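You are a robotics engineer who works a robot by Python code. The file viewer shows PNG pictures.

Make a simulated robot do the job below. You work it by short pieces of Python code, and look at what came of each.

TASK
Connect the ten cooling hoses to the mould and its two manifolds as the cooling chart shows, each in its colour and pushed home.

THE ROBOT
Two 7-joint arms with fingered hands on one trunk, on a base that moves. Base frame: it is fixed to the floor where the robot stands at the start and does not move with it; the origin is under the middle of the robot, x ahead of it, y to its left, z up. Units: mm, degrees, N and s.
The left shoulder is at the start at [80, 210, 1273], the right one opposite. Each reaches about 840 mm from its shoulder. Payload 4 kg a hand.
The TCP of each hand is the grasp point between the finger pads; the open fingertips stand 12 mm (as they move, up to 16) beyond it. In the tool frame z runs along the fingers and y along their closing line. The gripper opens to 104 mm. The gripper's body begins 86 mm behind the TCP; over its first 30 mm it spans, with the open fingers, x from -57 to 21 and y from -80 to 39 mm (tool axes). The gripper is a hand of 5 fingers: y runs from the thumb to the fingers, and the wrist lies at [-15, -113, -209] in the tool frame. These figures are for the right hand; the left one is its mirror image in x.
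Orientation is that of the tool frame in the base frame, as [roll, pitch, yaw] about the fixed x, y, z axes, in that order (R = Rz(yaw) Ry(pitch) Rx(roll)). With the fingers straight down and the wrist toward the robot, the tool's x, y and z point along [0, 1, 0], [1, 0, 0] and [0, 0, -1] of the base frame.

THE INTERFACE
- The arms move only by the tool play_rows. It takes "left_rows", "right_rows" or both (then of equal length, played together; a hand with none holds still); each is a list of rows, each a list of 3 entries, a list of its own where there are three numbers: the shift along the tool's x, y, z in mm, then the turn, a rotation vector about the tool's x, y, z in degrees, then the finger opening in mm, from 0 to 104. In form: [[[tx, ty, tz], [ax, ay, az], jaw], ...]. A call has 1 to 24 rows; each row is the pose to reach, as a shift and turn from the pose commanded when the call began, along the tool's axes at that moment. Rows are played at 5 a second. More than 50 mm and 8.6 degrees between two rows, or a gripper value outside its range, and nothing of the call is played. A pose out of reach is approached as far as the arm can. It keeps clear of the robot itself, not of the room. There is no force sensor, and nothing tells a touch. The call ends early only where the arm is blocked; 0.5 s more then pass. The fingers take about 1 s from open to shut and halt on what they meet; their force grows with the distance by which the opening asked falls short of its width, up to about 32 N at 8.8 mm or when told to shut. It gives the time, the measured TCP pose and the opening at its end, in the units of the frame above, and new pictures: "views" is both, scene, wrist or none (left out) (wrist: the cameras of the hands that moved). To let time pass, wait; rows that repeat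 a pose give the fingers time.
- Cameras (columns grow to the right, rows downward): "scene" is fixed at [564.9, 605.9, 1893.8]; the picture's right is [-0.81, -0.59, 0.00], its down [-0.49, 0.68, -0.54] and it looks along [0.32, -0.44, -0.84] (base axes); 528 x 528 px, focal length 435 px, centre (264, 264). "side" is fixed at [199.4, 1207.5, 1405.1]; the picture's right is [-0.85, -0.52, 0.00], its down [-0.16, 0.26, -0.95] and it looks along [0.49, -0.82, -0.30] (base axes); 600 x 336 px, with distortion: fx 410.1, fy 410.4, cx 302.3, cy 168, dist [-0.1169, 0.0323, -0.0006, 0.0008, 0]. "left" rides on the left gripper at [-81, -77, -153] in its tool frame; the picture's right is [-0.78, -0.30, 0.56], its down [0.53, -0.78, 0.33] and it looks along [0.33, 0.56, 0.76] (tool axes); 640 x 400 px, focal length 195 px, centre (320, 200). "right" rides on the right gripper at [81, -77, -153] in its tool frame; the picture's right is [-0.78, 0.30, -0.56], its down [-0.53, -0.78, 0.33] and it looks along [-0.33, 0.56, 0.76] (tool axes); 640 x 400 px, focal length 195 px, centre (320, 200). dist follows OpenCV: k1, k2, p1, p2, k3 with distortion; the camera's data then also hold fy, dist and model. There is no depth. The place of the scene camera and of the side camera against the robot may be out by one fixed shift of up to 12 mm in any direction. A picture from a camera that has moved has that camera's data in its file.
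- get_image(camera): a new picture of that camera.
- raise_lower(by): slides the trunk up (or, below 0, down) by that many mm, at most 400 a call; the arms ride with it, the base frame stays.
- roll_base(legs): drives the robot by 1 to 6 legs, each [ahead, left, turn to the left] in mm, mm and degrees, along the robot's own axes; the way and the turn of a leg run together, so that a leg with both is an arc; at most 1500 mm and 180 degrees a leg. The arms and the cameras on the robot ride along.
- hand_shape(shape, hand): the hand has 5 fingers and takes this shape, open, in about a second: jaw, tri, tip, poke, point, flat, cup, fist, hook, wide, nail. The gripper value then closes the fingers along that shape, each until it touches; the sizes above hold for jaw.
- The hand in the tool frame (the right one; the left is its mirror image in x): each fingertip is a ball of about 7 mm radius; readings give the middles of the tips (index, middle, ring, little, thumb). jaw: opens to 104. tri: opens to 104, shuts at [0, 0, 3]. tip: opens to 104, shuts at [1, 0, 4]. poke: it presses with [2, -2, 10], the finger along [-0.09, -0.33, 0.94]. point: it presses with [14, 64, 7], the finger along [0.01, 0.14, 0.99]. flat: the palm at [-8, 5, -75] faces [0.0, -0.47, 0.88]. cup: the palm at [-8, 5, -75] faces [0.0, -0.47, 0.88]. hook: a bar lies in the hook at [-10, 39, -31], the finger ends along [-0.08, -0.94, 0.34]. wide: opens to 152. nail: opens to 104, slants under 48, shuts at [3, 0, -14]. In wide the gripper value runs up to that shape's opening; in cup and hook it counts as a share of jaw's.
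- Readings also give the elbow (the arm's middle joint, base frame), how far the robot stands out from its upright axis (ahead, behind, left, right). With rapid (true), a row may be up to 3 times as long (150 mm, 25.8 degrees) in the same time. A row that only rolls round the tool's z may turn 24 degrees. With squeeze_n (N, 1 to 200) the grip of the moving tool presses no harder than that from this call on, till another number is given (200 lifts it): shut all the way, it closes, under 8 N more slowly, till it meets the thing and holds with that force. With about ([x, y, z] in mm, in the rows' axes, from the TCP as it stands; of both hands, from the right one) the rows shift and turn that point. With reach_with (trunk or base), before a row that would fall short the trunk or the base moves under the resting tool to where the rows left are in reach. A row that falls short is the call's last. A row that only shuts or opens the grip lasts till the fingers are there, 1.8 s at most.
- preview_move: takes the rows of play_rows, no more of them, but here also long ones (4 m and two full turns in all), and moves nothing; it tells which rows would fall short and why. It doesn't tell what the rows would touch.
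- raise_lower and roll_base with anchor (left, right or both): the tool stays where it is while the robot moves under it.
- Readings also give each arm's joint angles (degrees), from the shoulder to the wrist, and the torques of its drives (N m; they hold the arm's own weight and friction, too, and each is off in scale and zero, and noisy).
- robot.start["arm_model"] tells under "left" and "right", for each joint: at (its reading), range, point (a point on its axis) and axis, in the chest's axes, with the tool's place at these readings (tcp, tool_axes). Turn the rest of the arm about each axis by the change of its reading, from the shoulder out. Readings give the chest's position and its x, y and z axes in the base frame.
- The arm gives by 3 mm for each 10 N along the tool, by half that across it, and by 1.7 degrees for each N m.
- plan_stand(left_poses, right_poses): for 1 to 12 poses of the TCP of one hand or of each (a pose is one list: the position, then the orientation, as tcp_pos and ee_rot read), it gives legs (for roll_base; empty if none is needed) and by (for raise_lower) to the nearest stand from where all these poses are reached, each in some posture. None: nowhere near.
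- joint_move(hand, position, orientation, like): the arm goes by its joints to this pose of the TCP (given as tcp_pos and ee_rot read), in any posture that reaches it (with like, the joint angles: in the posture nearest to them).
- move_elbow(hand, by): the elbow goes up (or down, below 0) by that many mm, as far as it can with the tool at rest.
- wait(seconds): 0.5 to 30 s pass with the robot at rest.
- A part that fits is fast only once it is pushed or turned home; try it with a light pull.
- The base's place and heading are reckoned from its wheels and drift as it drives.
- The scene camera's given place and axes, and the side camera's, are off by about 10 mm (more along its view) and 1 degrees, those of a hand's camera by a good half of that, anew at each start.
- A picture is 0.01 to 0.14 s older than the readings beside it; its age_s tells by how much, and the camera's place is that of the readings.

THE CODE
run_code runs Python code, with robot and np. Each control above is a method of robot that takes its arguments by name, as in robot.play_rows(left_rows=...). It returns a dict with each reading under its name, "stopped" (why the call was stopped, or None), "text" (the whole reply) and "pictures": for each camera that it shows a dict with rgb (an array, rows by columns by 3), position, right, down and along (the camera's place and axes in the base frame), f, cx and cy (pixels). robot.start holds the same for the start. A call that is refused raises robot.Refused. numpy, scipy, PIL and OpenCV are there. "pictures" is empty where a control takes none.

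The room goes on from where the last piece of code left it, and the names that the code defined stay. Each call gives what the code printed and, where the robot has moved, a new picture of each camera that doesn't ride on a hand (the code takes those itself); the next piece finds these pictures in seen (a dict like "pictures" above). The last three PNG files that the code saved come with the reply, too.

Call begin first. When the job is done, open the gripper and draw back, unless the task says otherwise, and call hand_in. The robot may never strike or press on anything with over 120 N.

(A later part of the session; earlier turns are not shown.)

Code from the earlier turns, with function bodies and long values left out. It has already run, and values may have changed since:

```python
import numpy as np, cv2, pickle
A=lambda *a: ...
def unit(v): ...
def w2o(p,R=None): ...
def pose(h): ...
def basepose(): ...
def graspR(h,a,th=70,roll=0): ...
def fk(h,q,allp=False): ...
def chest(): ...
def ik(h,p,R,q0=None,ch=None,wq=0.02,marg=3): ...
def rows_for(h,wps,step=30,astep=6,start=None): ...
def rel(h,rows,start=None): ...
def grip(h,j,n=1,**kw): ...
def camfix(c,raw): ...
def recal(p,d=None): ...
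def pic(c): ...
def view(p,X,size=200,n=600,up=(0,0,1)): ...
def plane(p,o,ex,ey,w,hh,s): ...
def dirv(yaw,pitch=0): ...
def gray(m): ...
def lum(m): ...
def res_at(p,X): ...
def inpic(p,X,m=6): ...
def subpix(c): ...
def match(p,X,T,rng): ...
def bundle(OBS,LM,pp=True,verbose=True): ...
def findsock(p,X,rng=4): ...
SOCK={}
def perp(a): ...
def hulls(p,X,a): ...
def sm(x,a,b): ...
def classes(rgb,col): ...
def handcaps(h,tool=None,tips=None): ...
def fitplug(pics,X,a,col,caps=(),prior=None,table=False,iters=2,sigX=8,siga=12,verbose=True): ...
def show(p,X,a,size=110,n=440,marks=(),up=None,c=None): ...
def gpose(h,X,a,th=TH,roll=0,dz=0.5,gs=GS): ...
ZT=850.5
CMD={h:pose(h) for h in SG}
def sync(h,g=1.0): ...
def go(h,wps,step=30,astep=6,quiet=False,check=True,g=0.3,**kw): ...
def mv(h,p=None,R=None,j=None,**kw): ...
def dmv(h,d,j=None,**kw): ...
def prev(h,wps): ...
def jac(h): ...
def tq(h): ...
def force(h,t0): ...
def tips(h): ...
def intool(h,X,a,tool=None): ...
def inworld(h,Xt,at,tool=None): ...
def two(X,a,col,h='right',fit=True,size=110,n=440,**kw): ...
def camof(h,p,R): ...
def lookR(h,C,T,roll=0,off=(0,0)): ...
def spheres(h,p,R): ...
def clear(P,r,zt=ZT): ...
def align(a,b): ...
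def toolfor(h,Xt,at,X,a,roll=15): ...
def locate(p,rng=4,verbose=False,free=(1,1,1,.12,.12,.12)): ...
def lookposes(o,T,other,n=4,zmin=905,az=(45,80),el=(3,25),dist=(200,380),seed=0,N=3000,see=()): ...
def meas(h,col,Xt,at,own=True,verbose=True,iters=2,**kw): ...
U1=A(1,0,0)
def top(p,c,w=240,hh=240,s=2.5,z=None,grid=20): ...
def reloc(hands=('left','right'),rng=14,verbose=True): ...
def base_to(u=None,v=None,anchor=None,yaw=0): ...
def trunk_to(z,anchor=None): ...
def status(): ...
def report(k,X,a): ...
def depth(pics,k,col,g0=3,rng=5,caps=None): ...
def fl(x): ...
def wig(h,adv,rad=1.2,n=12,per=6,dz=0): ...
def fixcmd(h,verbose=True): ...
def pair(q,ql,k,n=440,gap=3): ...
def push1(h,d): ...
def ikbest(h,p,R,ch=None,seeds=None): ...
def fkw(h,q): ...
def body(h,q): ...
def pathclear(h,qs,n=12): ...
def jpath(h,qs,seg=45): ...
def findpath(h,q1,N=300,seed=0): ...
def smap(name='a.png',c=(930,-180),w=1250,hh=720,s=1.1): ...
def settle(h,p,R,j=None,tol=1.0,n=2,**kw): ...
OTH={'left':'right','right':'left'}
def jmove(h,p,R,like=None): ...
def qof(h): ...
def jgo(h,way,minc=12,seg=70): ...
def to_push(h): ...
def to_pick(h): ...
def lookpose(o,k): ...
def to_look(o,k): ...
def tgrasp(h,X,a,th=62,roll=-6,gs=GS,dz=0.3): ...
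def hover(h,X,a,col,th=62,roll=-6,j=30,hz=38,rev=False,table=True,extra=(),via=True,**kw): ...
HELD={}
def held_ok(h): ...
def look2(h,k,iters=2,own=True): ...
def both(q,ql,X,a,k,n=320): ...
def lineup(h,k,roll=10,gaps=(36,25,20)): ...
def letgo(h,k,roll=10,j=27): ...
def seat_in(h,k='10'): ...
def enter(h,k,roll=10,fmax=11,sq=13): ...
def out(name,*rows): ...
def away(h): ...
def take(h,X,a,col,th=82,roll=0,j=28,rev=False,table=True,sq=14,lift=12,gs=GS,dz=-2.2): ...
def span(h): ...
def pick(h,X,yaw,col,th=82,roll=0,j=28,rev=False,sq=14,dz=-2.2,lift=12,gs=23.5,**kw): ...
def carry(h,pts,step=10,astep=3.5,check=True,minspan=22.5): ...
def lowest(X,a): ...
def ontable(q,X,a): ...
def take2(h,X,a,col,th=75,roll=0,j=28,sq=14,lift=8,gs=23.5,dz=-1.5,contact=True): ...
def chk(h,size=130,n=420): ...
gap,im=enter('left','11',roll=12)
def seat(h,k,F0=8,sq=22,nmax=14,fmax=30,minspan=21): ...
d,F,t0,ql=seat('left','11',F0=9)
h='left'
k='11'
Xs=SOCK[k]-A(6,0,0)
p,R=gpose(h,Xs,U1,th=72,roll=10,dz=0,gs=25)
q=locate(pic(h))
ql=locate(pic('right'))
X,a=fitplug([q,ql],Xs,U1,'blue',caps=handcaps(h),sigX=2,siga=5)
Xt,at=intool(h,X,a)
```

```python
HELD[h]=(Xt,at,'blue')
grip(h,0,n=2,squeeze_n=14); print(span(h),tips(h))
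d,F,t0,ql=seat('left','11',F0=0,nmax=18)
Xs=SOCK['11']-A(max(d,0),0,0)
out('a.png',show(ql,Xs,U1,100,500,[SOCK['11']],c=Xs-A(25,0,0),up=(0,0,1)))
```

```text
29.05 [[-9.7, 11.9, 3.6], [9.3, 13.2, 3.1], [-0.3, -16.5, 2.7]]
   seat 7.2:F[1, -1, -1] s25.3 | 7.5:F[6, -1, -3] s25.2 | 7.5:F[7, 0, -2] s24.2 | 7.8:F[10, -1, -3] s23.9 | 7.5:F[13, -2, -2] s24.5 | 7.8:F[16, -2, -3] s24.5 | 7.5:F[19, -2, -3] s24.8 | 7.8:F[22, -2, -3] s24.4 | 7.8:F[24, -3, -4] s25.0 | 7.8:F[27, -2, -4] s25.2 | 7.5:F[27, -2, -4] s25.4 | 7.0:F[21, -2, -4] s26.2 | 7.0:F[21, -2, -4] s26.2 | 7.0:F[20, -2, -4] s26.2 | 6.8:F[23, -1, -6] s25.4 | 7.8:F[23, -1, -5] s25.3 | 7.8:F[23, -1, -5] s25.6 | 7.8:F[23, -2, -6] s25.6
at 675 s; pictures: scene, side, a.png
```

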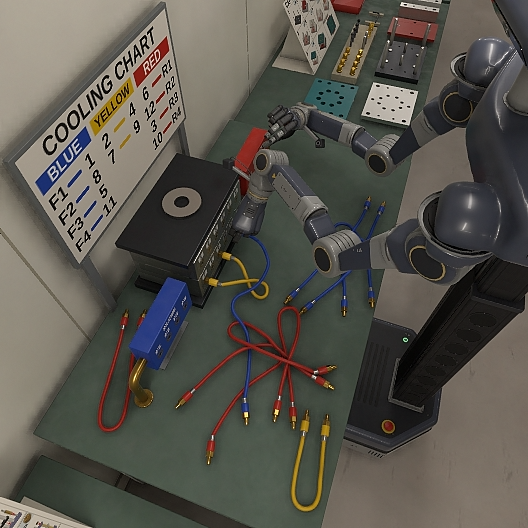

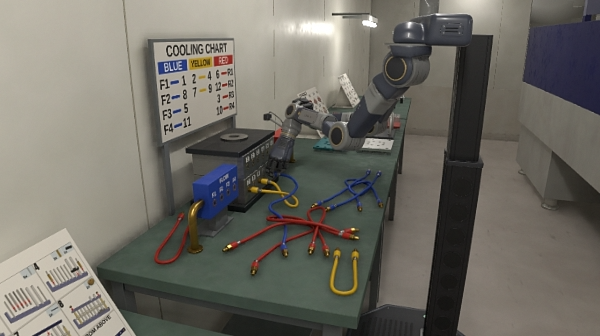

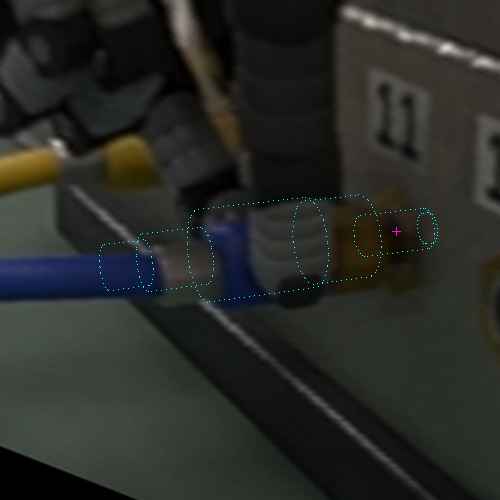

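```python
from scipy.spatial.transform import Rotation as Ro
def defl(h):
    p,R=pose(h); p0,R0=CMD[h]; return (p-p0).round(1),np.degrees(Ro.from_matrix(R@R0.T).as_rotvec()).round(1)
print(defl(h),tips(h),pose(h)[0])
q=pic(h)
for i in range(4):
    push1(h,[-4,0,0]); print(defl(h),force(h,t0).round(0),tips(h),pose(h)[0])
ql2=locate(pic('right')); print(depth([ql2],k,'blue',5,5))
Xs=SOCK[k]-A(6,0,0)
out('a.png',[show(x,Xs,U1,100,450,[SOCK['11']],c=Xs-A(25,0,0),up=(0,0,1)) for x in (ql,ql2,q)])
```

```text
(array([-11. ,   1. ,   0.7]), array([0.3, 1.1, 0.2])) [[-7.8, 10.7, 4.5], [8.1, 12.7, 3.9], [11.2, -13.9, 0.8]] [1031.5 -253.4  920.5]
(array([-7.2,  0.9,  0.8]), array([0.1, 1. , 0.2])) [15. -1. -4.] [[-7.8, 10.7, 4.5], [8.1, 12.7, 3.9], [11.2, -13.9, 0.8]] [1031.3 -253.5  920.6]
(array([-3.5,  1.6, -0.3]), array([0.2, 0.6, 0.2])) [ 8. -2. -2.] [[-7.8, 10.3, 4.5], [8.1, 12.7, 3.9], [10.1, -14.1, 0.9]] [1031.  -252.8  919.5]
(array([-0.2,  1.1, -0.4]), array([0.1, 0.4, 0.3])) [ 1. -1. -2.] [[-7.8, 10.3, 4.5], [8.1, 12.7, 3.9], [8.8, -14.2, 1.5]] [1030.3 -253.3  919.4]
(array([ 2.7, -0.2,  1. ]), array([0. , 0. , 0.2])) [-6. -1. -2.] [[-8.3, 11.0, 3.6], [8.1, 12.7, 3.9], [8.1, -13.9, 1.9]] [1029.2 -254.6  920.8]
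[(np.float64(6.0), np.float64(4.0))]
at 677 s; pictures: scene, side, a.png
```

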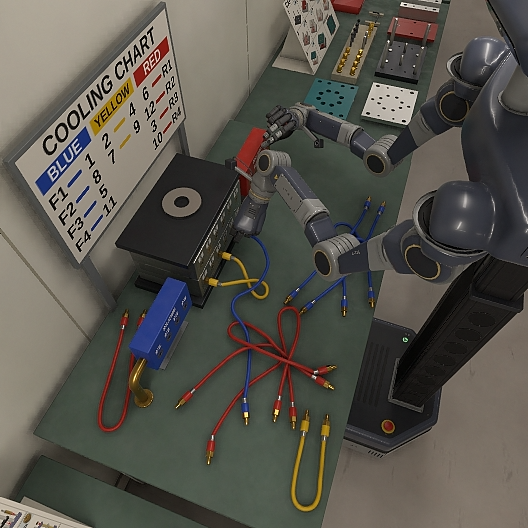

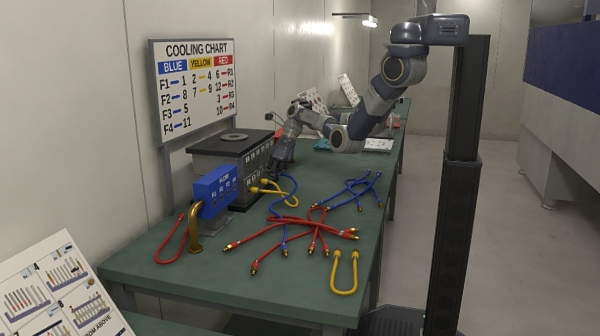

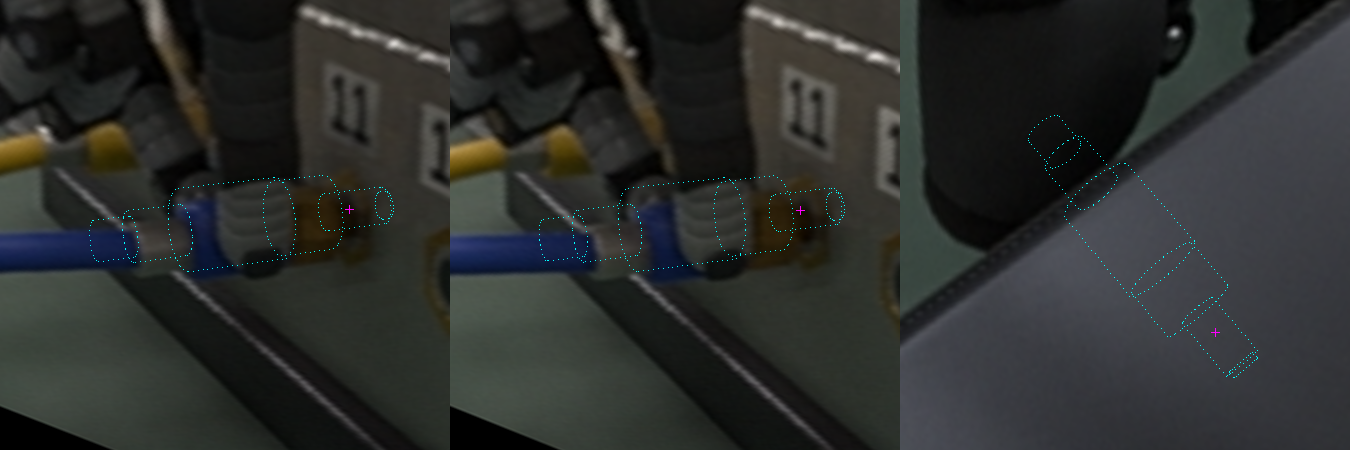

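```python
push1(h,[2,0,0]); grip(h,18); grip(h,27)
dmv(h,[-18,0,14],step=6,g=0,quiet=True)
q=locate(pic(h)); ql=locate(pic('right'))
print(depth([ql],k,'blue',3,5),depth([q],k,'blue',3,5))
Xs=SOCK[k]
out('a.png',[show(x,Xs,U1,100,500,[SOCK['11']],c=Xs-A(25,0,0),up=(0,0,1)) for x in (ql,q)])
```

```text
[(np.float64(6.2), np.float64(6.0))] [(np.float64(3.5), np.float64(5.5))]
at 681 s; pictures: scene, side, a.png
```

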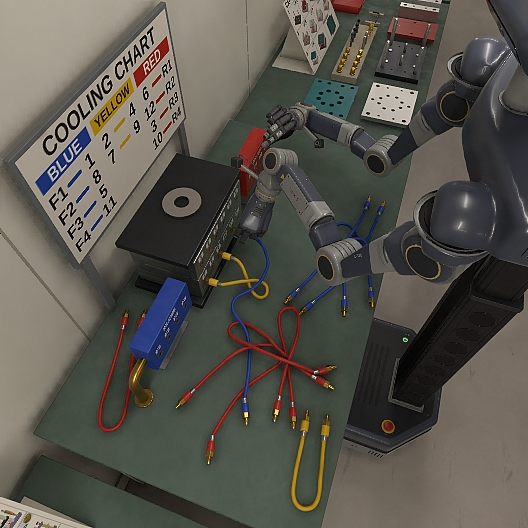

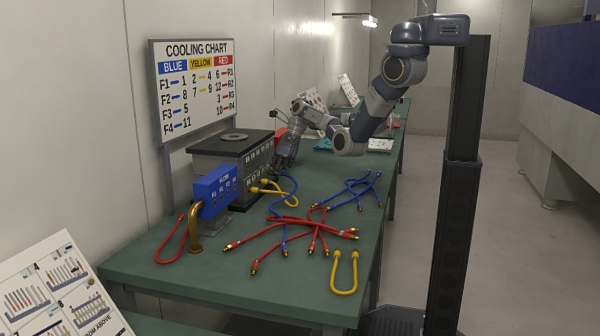

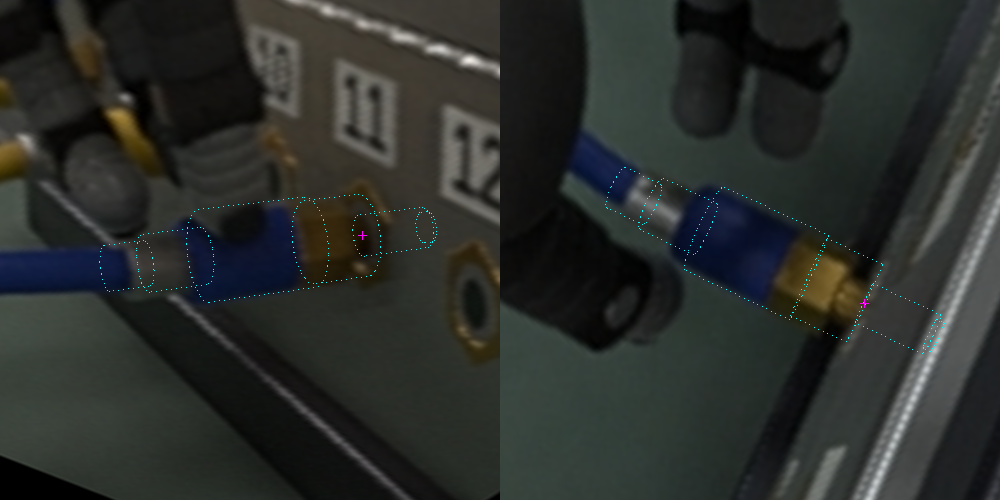

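```python
def regrip(h,k,gap=6,th=66,roll=10,gs=24,j=26,dz=-0.5):
    Xs=SOCK[k]-A(gap,0,0); p,R=gpose(h,Xs,U1,th=th,roll=roll,dz=dz,gs=gs)
    mv(h,p,R,j,step=6,astep=3,g=0,quiet=True)
    for it in range(2):
        p1,R1=pose(h); e=p-p1
        if np.abs(e).max()<1.3: break
        push1(h,e*.7)
    return intool(h,Xs,U1)
def seat2(h,k,t0,F0=(0,0,0),sq=22,nmax=20,ft=23,fmax=32,minspan=21.5,bias=0.08):
    col=HELD[h][2]; o=OTH[h]; grip(h,0,squeeze_n=sq); ok=0; log=[]; side=-1 if h=='left' else 1
    F=force(h,t0)+A(F0); wig=[(0,1),(0,-1),(1,0),(-1,0)]; w=0; woff=np.zeros(2)
    for i in range(nmax):
        lat=np.clip(-0.3*(F[1:]-A(side*bias*max(F[0],0),0)-woff),-1.5,1.5)
        ax=2. if F[0]<ft-6 else (1.2 if F[0]<ft else 0)
        if ok: ax=1.2 if F[0]<ft else 0
        if ax==0: woff=A(wig[w%4])*2.5; lat=lat+A(wig[w%4])*0.8; w+=1; ft+=0.7
        push1(h,[ax,lat[0],lat[1]]); F=force(h,t0)+A(F0); ql=locate(pic(o)); d=depth([ql],k,col,3,5)[0][0]
        log.append('%.1f:F%s s%.1f t%.0f'%(d,F.round(0).astype(int).tolist(),span(h),tips(h)[2][0]))
        if d<=1.5: ok+=1
        if ok>=2 or F[0]>fmax or span(h)<minspan or abs(tips(h)[2][0])>7.5: break
    print('   seat',' | '.join(log)); return d,F,ql
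Xt,at=regrip(h,k); HELD[h]=(Xt,at,'blue'); print(Xt-at*23.5)
t0=tq(h); grip(h,0,n=2,squeeze_n=14); print(span(h),tips(h),force(h,t0))
d,F,ql=seat2(h,k,t0)
Xs=SOCK[k]-A(max(d,0),0,0)
out('a.png',show(ql,Xs,U1,100,500,[SOCK['11']],c=Xs-A(25,0,0),up=(0,0,1)))
```

```text
[ 1.  -0.3  3. ]
26.349999999999998 [[-8.4, 12.2, 4.2], [9.3, 13.1, 4.1], [0.1, -13.7, 2.6]] [ 0.6 -0.2 -0.3]
   seat 6.5:F[5, 0, -1] s25.3 t0 | 6.8:F[7, -1, 0] s25.8 t1 | 6.5:F[11, -1, -1] s25.8 t1 | 6.8:F[13, -1, -1] s26.0 t1 | 6.5:F[16, -2, -1] s24.2 t2 | 6.5:F[19, -1, -1] s24.2 t2 | 5.8:F[18, -3, -3] s25.1 t3 | 5.8:F[19, -2, -2] s24.3 t4 | 5.8:F[19, -1, -2] s25.0 t6 | 5.8:F[19, -2, -1] s25.0 t6 | 5.2:F[19, -1, -1] s25.3 t7 | 5.5:F[20, -1, -2] s24.2 t8
at 691 s; pictures: scene, side, a.png
```

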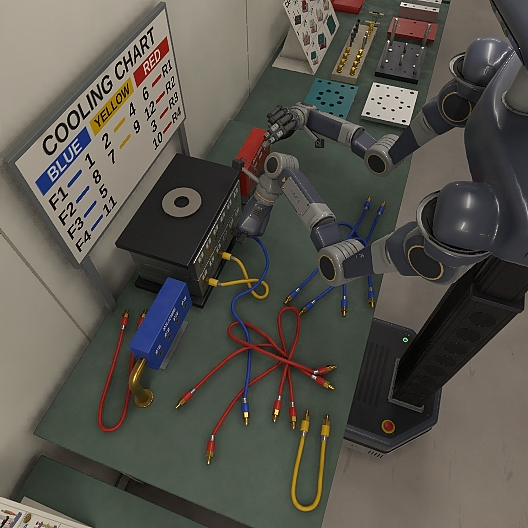

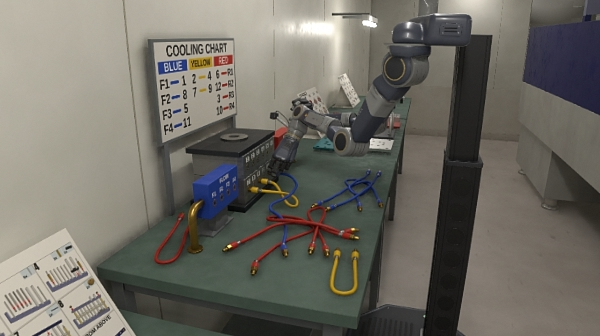

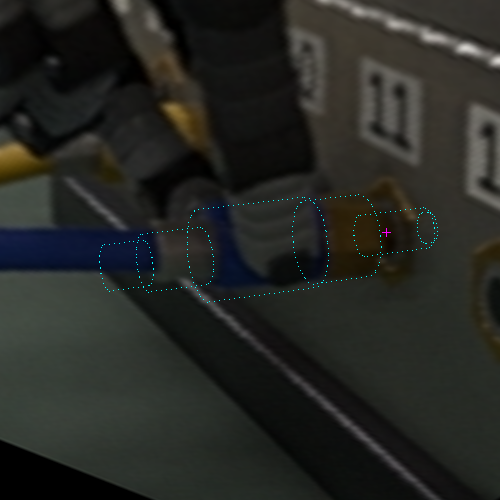

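```python
push1(h,[-8,0,0]); grip(h,18); grip(h,26)
Xt,at=regrip(h,k,gap=5.5,gs=31,dz=-1.0); HELD[h]=(Xt,at,'blue'); print(Xt-at*31)
q=locate(pic(h)); ql=locate(pic('right'))
X,a=fitplug([q,ql],SOCK[k]-A(5.5,0,0),U1,'blue',caps=handcaps(h),sigX=1,siga=5)
t0=tq(h); grip(h,0,n=2,squeeze_n=14); print(span(h),tips(h),force(h,t0))
q1=locate(pic(h)); ql1=locate(pic('right'))
X,a=fitplug([q1,ql1],SOCK[k]-A(5.5,0,0),U1,'blue',caps=handcaps(h),sigX=1,siga=5)
Xs=SOCK[k]-A(5.5,0,0)
out('a.png',[show(x,Xs,U1,100,400,[SOCK['11']],c=Xs-A(25,0,0),up=(0,0,1)) for x in (ql,ql1)],[show(x,Xs,U1,100,400,[SOCK['11']],c=Xs-A(25,0,0),up=(1,0,0)) for x in (q,q1)])
```

```text
[-0.8 -0.8  1.7]
plug [1043.3 -254.1  916.5] yaw -1.7 pitch -1.3 cost 983.6
25.15 [[-9.0, 12.1, 4.5], [9.0, 9.8, 4.3], [1.6, -14.2, 3.1]] [1.1 1.5 0.2]
plug [1042.7 -253.8  916. ] yaw 0.4 pitch -3.6 cost 864.0
at 696 s; pictures: scene, side, a.png
```

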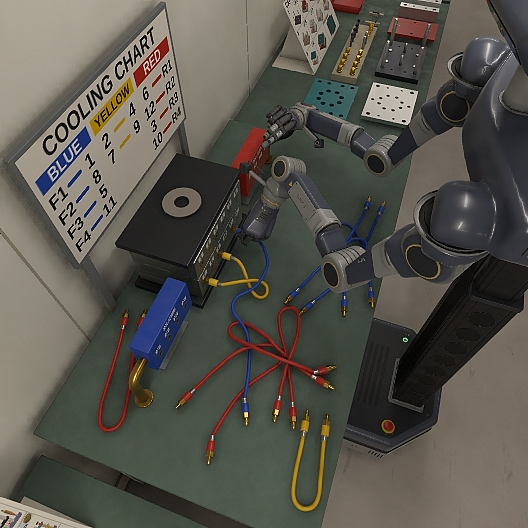

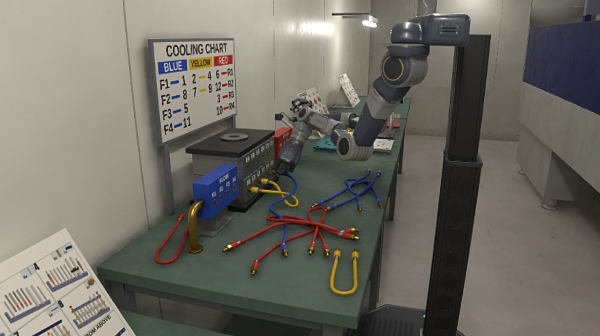

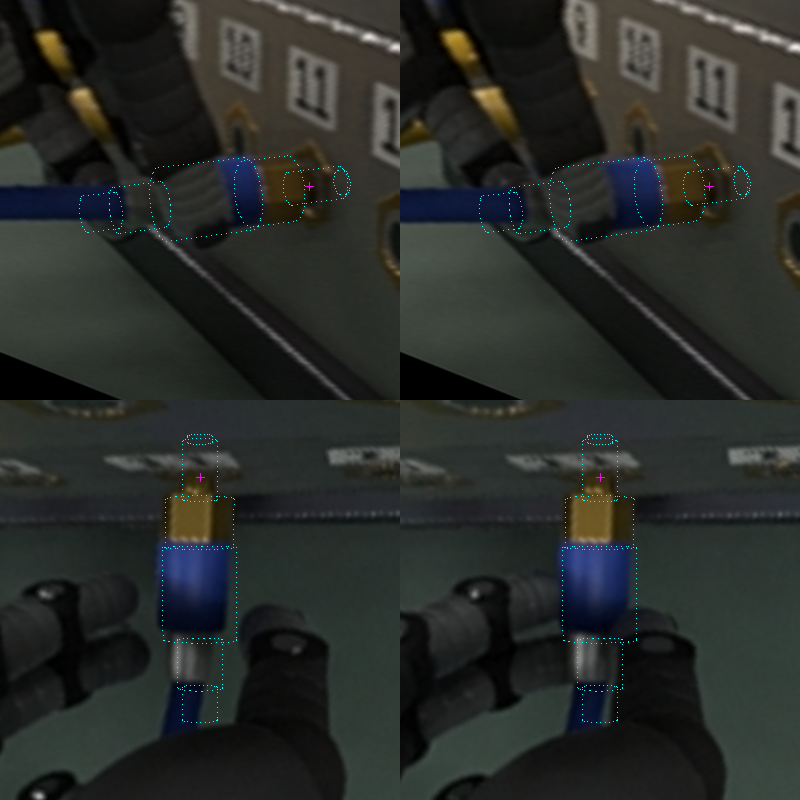

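```python
def seat2(h,k,t0,F0=(0,0,0),sq=22,nmax=22,ft=24,fmax=33,minspan=17,bias=0.12,idx=1):
    col=HELD[h][2]; o=OTH[h]; grip(h,0,squeeze_n=sq); ok=0; log=[]; side=-1 if h=='left' else 1
    F=force(h,t0)+A(F0); wig=[(0,-1),(0,1),(side,0),(-side,0)]; w=0; woff=np.zeros(2)
    for i in range(nmax):
        lat=np.clip(-0.3*(F[1:]-A(side*bias*max(F[0],0),0)-woff),-1.5,1.5)
        ax=2. if F[0]<ft-6 else (1.2 if F[0]<ft else 0)
        if ok: ax=1.2 if F[0]<ft else 0
        if ax==0: woff=A(wig[w%4])*2.5; lat=lat+A(wig[w%4])*0.8; w+=1; ft+=0.7
        push1(h,[ax,lat[0],lat[1]]); F=force(h,t0)+A(F0); ql=locate(pic(o)); d=depth([ql],k,col,3,5)[0][idx]
        log.append('%.1f:F%s s%.1f t%.0f'%(d,F.round(0).astype(int).tolist(),span(h),tips(h)[2][0]))
        if d<=1.2: ok+=1
        if ok>=2 or F[0]>fmax or span(h)<minspan or abs(tips(h)[2][0])>8.5: break
    print('   seat',' | '.join(log)); return d,F,ql
print(depth([ql1,q1],k,'blue',3,5))
d,F,ql=seat2(h,k,t0)
Xs=SOCK[k]-A(max(d,0),0,0); q=locate(pic(h))
out('a.png',[show(ql,Xs,U1,100,450,[SOCK['11']],c=Xs-A(25,0,0),up=(0,0,1)),show(q,Xs,U1,100,450,[SOCK['11']],c=Xs-A(25,0,0),up=(1,0,0))])
```

```text
[(np.float64(-1.8), np.float64(5.5)), (np.float64(2.8), np.float64(4.8))]
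   seat 5.5:F[6, 0, -1] s23.6 t2 | 5.2:F[8, -2, -1] s22.8 t4 | 5.2:F[12, -1, -1] s22.8 t4 | 5.5:F[15, -1, -2] s22.1 t5 | 5.5:F[17, -1, -2] s22.1 t5 | 5.5:F[21, -1, -2] s22.6 t6 | 4.8:F[20, -2, -1] s22.6 t6 | 5.0:F[22, -1, -1] s22.1 t7 | 1.5:F[17, -3, -1] s22.1 t7 | 0.8:F[20, -3, -2] s22.1 t7 | 1.0:F[21, -4, 0] s22.1 t7
at 702 s; pictures: scene, side, a.png
```

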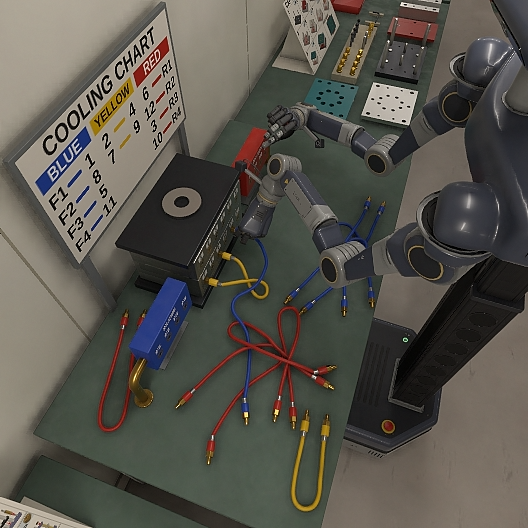

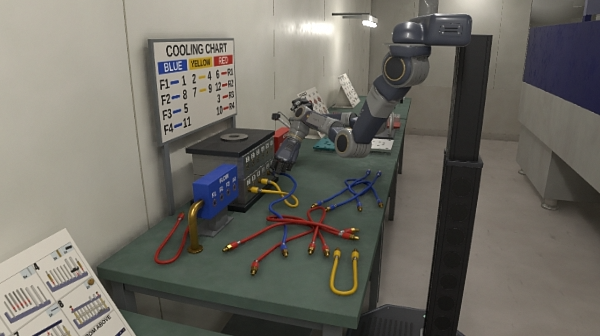

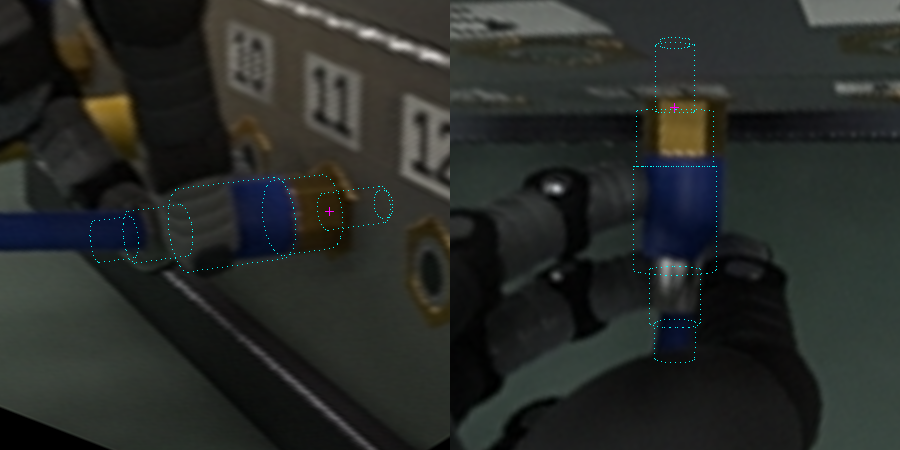

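```python
def pulltest(h,k,th=66,roll=10,back=9):
    col=HELD[h][2]; o=OTH[h]
    push1(h,[-back,0,0]); grip(h,16); grip(h,26)
    regrip(h,k,gap=0.5,gs=23,dz=-1.0,th=th,roll=roll); t0=tq(h); grip(h,0,n=2,squeeze_n=16); log=[]; n=0
    for i in range(7):
        push1(h,[-2,0,0]); n+=1; F=force(h,t0); log.append('F%s'%F.round(0).astype(int).tolist())
        if F[0]<-10.5: break
    print('   pull',' '.join(log),'span %.1f'%span(h))
    push1(h,[2*n-1,0,0]); grip(h,18); grip(h,26)
    dmv(h,[-10,0,24],step=8,g=0,quiet=True)
    q=locate(pic(h)); ql=locate(pic(o)); print('   gap',fl(depth([ql,q],k,col,2,5)))
    Xs=SOCK[k]
    return [show(ql,Xs,U1,100,400,[SOCK[k]],c=Xs-A(25,0,0),up=(0,0,1)),show(q,Xs,U1,100,400,[SOCK[k]],c=Xs-A(25,0,0),up=(1,0,0))]
out('a.png',pulltest(h,k))
```

```text
pull F[-3, 0, -1] F[-7, -1, 0] F[-10, 0, -1] F[-10, 0, 0] F[-12, 2, 0] span 26.5
   gap [[1.0, 1.0], [-1.0, 0.5]]
at 715 s; pictures: scene, side, a.png
```

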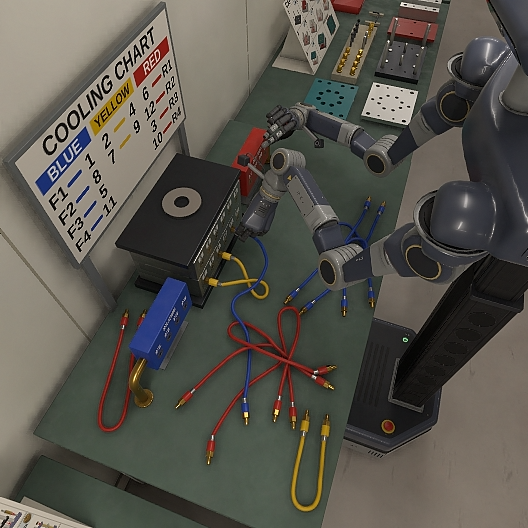

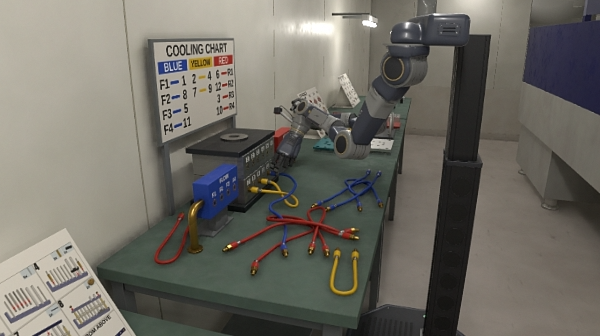

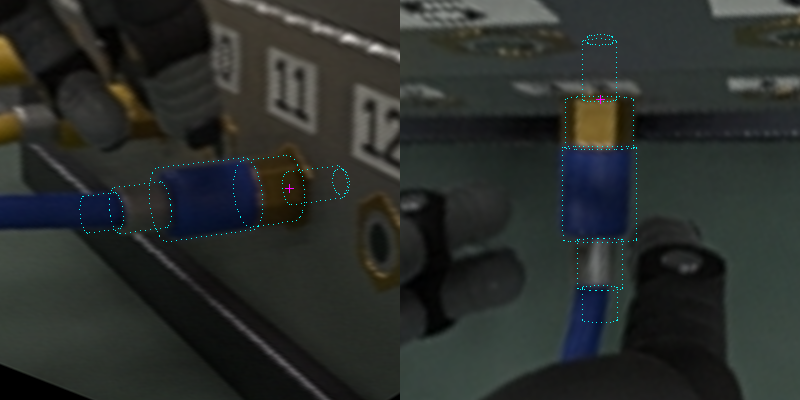

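```python
DONE={'7':'yellow','9':'yellow','11':'blue'}
to_push('right'); away('right')
dmv('left',[-70,0,40],g=0,quiet=True)
R=graspR('left',dirv(-70),75,0)
mv('left',A(880,-200,1010),R,28,quiet=True)
base_to(478,-40); reloc(('left',)); status()
mv('left',A(800,130,975),graspR('left',dirv(-90),75,0),28,quiet=True)
q=locate(pic('left'))
out('a.png',top(q,(810,40),380,360,3.0)); out('b.png',q['rgb'])
```

```text
base [479.8 -36.6  -0.6] None
reloc [13] [-0.99, 1.37, 0.17]
reloc [13] [-0.01, 0.01, 0.0]
right [ 697.7 -547.  1388.1] q [ 68.  -5.   6. 122.  -9.  40.  34.] elbow [ 545.1 -202.5 1034.3]
left [ 881.9   16.9 1011.5] q [-20.   2. -14. 121. -21. -89.  54.] elbow [ 554.2  178.5 1030.1]
at 727 s; pictures: scene, side, a.png, b.png
```

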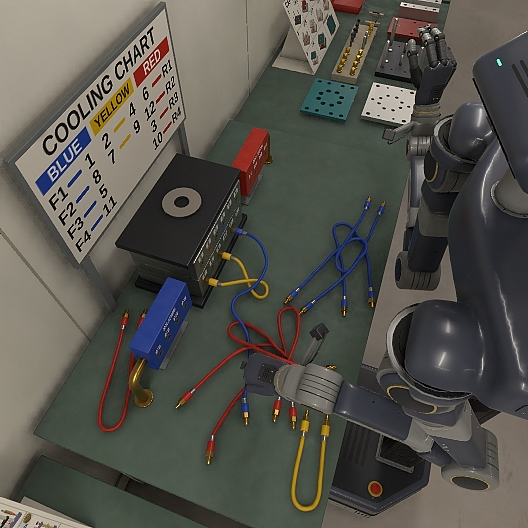

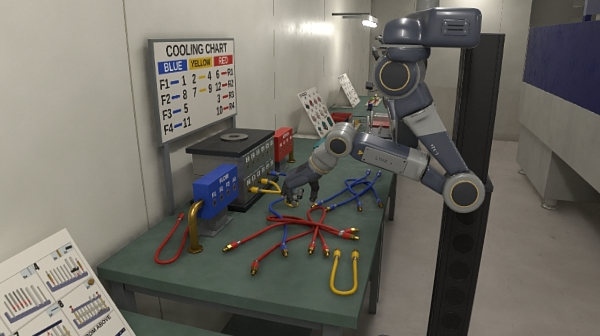

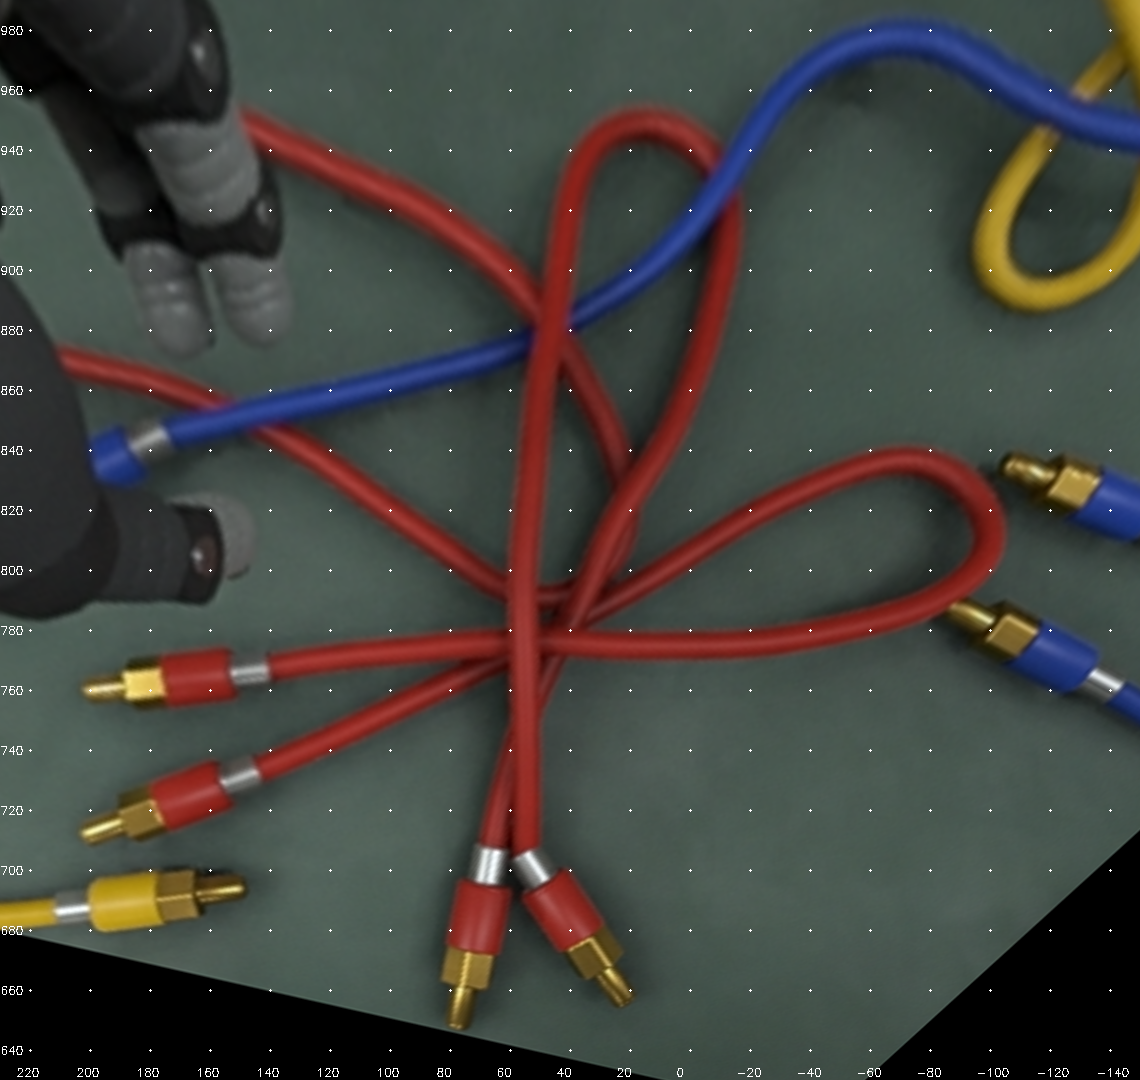

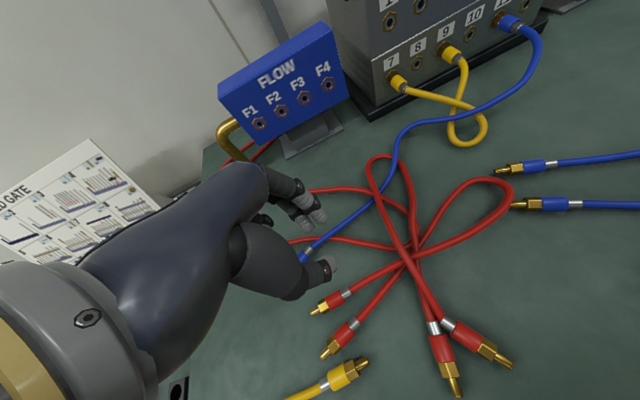

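```python
h='left'
X,a=fitplug([q],A(670,29,ZT+9.25),dirv(-148),'red',table=True)
X0,a0=X,a
mv('left',A(830,60,975),graspR('left',dirv(-120),80,0),28,quiet=True)
base_to(350,-60); reloc(('left',)); status()
X,a,q=hover(h,X0,a0,'red',th=82,roll=0,j=26)
print(X,a,qof(h))
out('a.png',[show(q,X,a,size=130,n=400),q['rgb']])
```

```text
plug [668.6  29.7 858.4] yaw -145.2 pitch -2.4 cost 1848.9
base [352.2 -61.   -0.3] None
reloc [14] [-2.69, 0.03, -0.01]
reloc [14] [-0.01, 0.01, 0.0]
right [ 568.1 -574.6 1387.3] q [ 68.  -5.   6. 122.  -9.  40.  34.] elbow [ 415.6 -230.7 1035.7]
left [699.6  34.3 974. ] q [-18. -10.  13. 124.  24. -82. -17.] elbow [ 361.7  166.3 1038.4]
plug [668.4  29.3 858.8] yaw -143.7 pitch -2.0 cost 360.8
[668.4  29.3 859.8] [-0.8 -0.6 -0. ] [-18.2 -10.7  17.8 109.6  36.3 -80.6 -52.2]
at 732 s; pictures: scene, side, a.png
```

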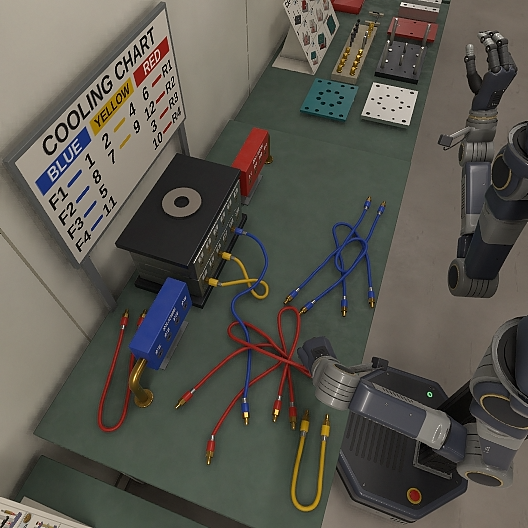

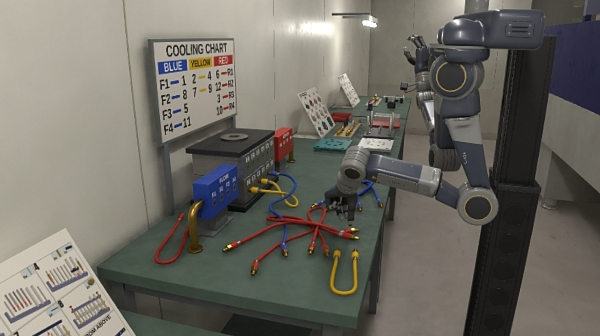

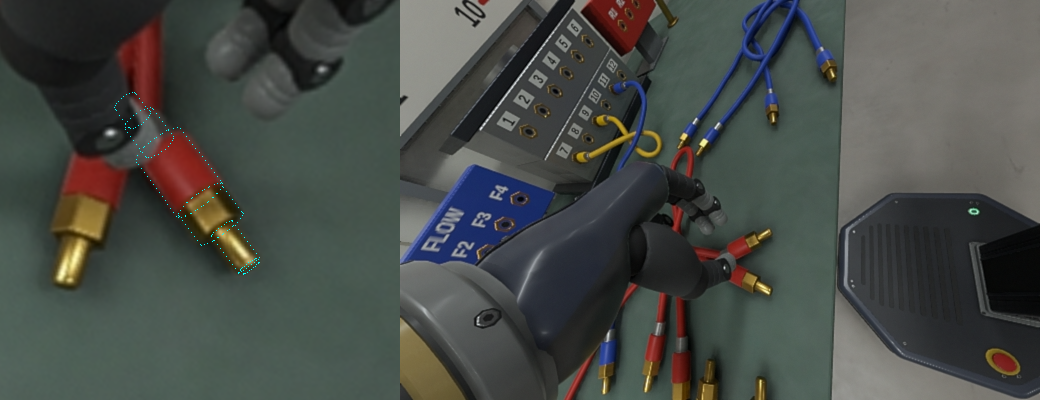

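```python
def take3(h,X,a,col,th=82,roll=0,j=26,sq=14,lift=10,gs=23.5,dz=-1.8,slide=0,rev=False):
    g=-1 if rev else 1; R=graspR(h,a*g,th,roll); p=X-a*gs+A(0,0,dz)-R@A(0,0,3.5)
    w=[(p+a*slide+A(0,0,16),R,j)]+([(p+a*slide+A(0,0,2),R,j),(p+A(0,0,2),R,j)] if slide else [])+[(p,R,j)]
    go(h,w,step=8,g=0,quiet=True)
    for it in range(3):
        q=locate(pic(h)); tool=q['tool']
        X1,a1=fitplug([q],X,a,col,caps=handcaps(h,tool),table=True,iters=1,verbose=False,sigX=6)
        a1=unit(a1*A(1,1,0)); X1[2]=ZT+9.25
        e=X1-a1*gs-(tool[0]+tool[1]@A(0,0,3.5)); ea=e@a1; el=e@unit(np.cross([0,0,1],a1))
        print('   grasp error along %.1f side %.1f, plug above tips %.1f'%(ea,el,e[2]))
        low=e[2]<(0.0 if it==0 else -1.0)
        if it==2 or (abs(ea)<2.5 and abs(el)<2.2 and not low): break
        d=np.clip(e*A(.7,.7,0),-4,4)+A(0,0,-1.3 if low else 0)
        go(h,[(CMD[h][0]+d+A(0,0,2),CMD[h][1],None),(CMD[h][0]+d,CMD[h][1],None)],g=0,quiet=True,check=False)
    i0=show(q,X1,a1,n=340)
    grip(h,0,n=2,squeeze_n=sq); Xt,at=intool(h,X1,a1,tool); g0=Xt-at*gs; Xt=Xt-A(0,g0[1]+.5,0)
    if lift: dmv(h,[0,0,lift+2],step=5,g=0,quiet=True,check=False)
    print('   took: span %.1f'%span(h),tips(h))
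    q=pic(h); X2,a2=inworld(h,Xt,at); HELD[h]=(Xt,at,col)
    return [i0,show(q,X2,a2,n=340)]
ims=take3(h,X,a,'red',j=24,slide=18)
out('a.png',ims); print(HELD[h])
```

```text
grasp error along 2.9 side 0.1, plug above tips -1.1
   grasp error along 0.9 side 0.0, plug above tips 0.9
   took: span 27.5 [[-9.0, 13.5, 3.7], [9.1, 13.6, 4.0], [0.0, -13.9, 2.8]]
(array([-24.3,  -0.4,   5.9]), array([-1. ,  0. ,  0.1]), 'red')
at 737 s; pictures: scene, side, a.png
```

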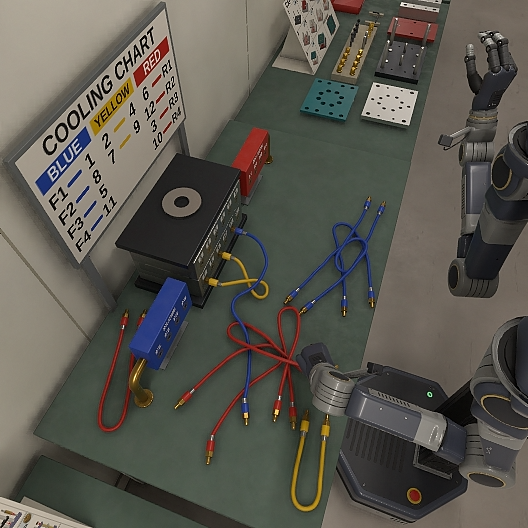

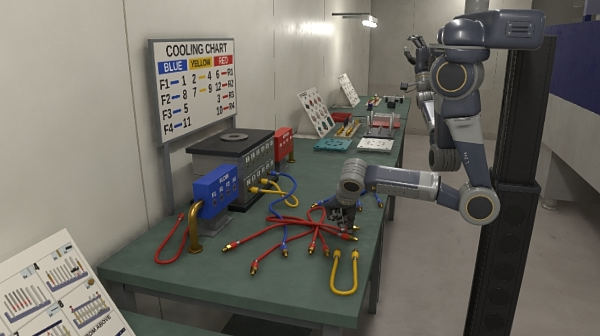

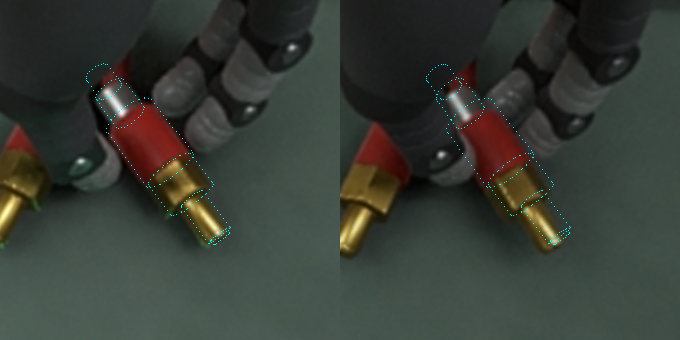

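```python
carry(h,[(A(672,30,895),dirv(-148,6),0),(A(690,30,945),dirv(-150,18),0),(A(730,25,1000),dirv(-148,28),0),(A(780,15,1055),dirv(-138,36),0),(A(830,-5,1090),dirv(-118,40),0)],minspan=23.5,step=14,astep=4)
q=pic(h); X,a=inworld(h,*HELD[h][:2]); out('a.png',[show(q,X,a,size=130,n=400),q['rgb']])
```

```text
spans [27.4, 27.2, 27.2, 27.3, 27.3] at [ 841.8   14.2 1076.4] q [  -3.   30.   18.   86.   50. -102.   -7.]
at 745 s; pictures: scene, side, a.png
```

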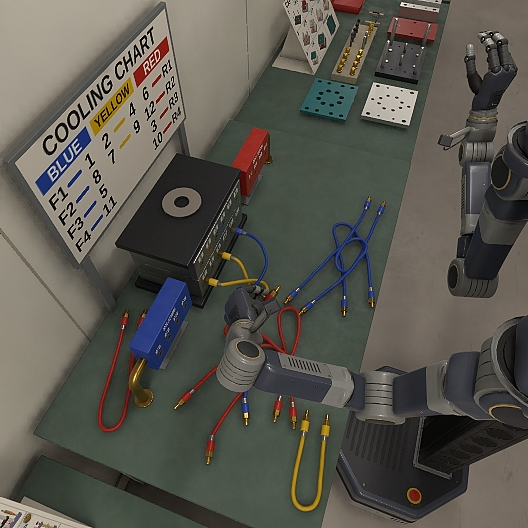

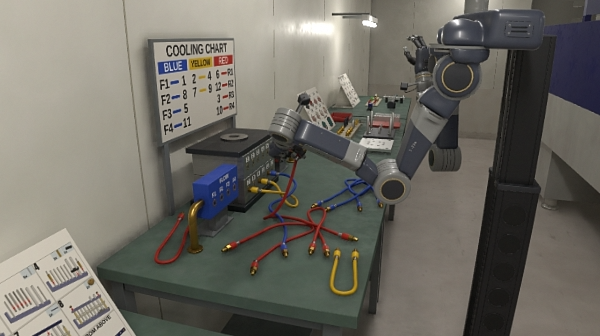

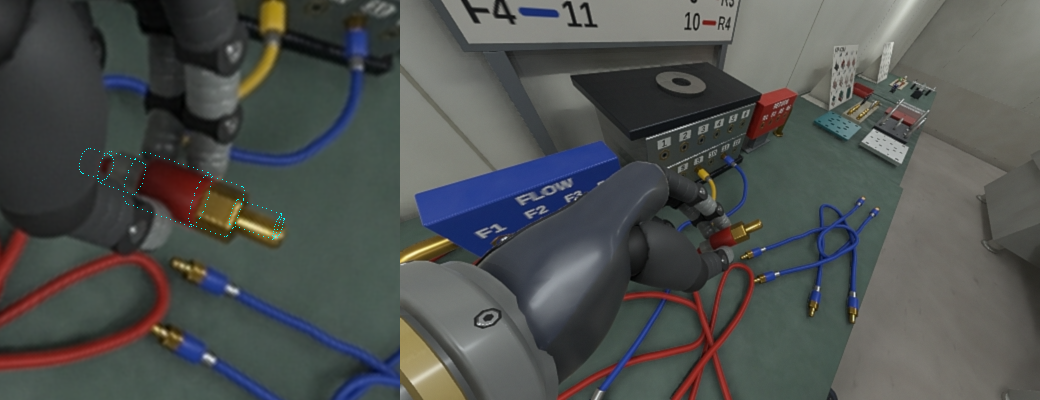

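```python
carry(h,[(A(885,-25,1100),dirv(-98,38),0),(A(925,-70,1095),dirv(-80,32),0),(A(935,-130,1060),dirv(-70,25),0)],minspan=23.5,step=14,astep=4)
base_to(440,-220,anchor='left'); reloc(('left',)); status(); print(span(h))
q=pic(h); X,a=inworld(h,*HELD[h][:2]); out('a.png',[show(q,X,a,size=130,n=400),q['rgb']]); smap('b.png',c=(880,-100),w=900,hh=560,s=1.2)
```

```text
spans [27.3, 27.3, 27.3] at [ 927.4 -108.9 1051.6] q [-31.  30.   6.  88. -10. -70.  55.]
base [ 441.4 -214.6    0.1] None
reloc [16] [4.38, -1.64, -0.03]
reloc [16] [0.01, -0.04, 0.0]
right [ 662.5 -729.1 1388.1] q [ 68.  -5.   7. 122.  -9.  40.  34.] elbow [ 509.  -381.  1030.5]
left [ 934.  -104.7 1049.8] q [-17.   8.  15. 117.   8. -78.  35.] elbow [ 545.5  -18.1 1032.2]
26.700000000000003
at 753 s; pictures: scene, side, a.png, b.png
```

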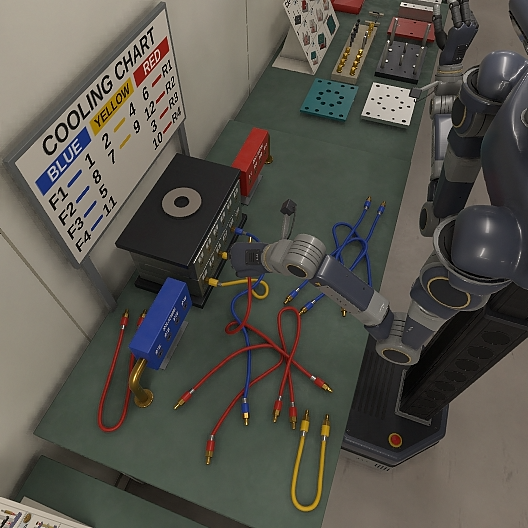

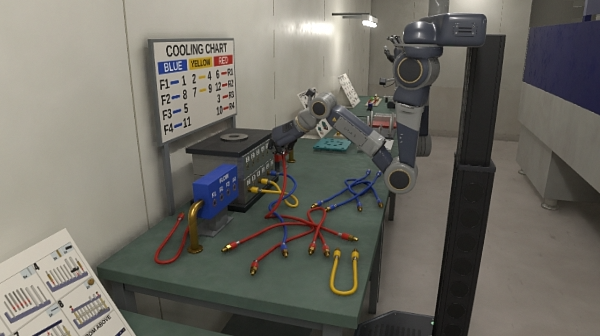

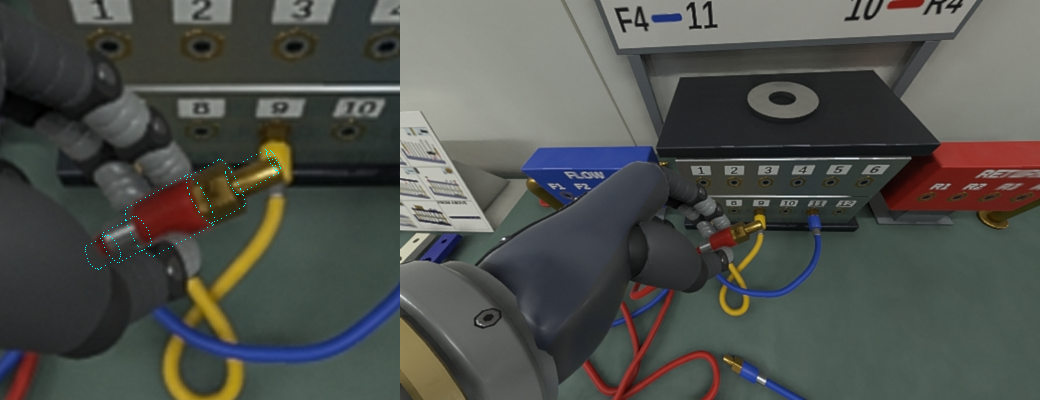

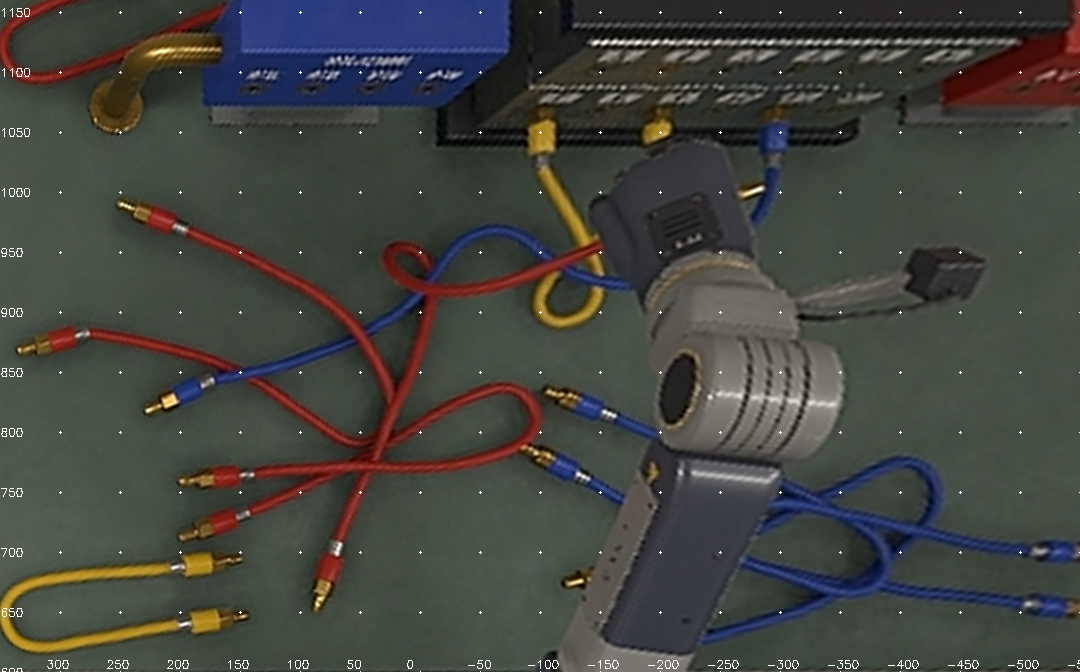

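```python
t0=tq(h)
for X,p in [(A(930,-150,1110),38),(A(925,-185,1160),48),(A(920,-225,1205),50)]:
    carry(h,[(X,dirv(-84,p),0)],minspan=23.5,step=12,astep=4); print(force(h,t0).round(1))
smap('b.png',c=(880,-100),w=900,hh=560,s=1.2)
```

```text
spans [26.7] at [ 927.2 -126.7 1096.6] q [-11.  14.  19. 115.  33. -84.  22.]
[ 1.6 -0.8  0.9]
   spans [26.4] at [ 922.6 -168.3 1143.8] q [-15.  14.  18. 118.  36. -82.  33.]
[ 3.  -2.5  1.1]
   spans [26.8] at [ 917.3 -207.5 1188.3] q [-19.  21.  15. 120.  30. -85.  43.]
[ 5.9 -4.6  1.1]
at 758 s; pictures: scene, side, b.png
```

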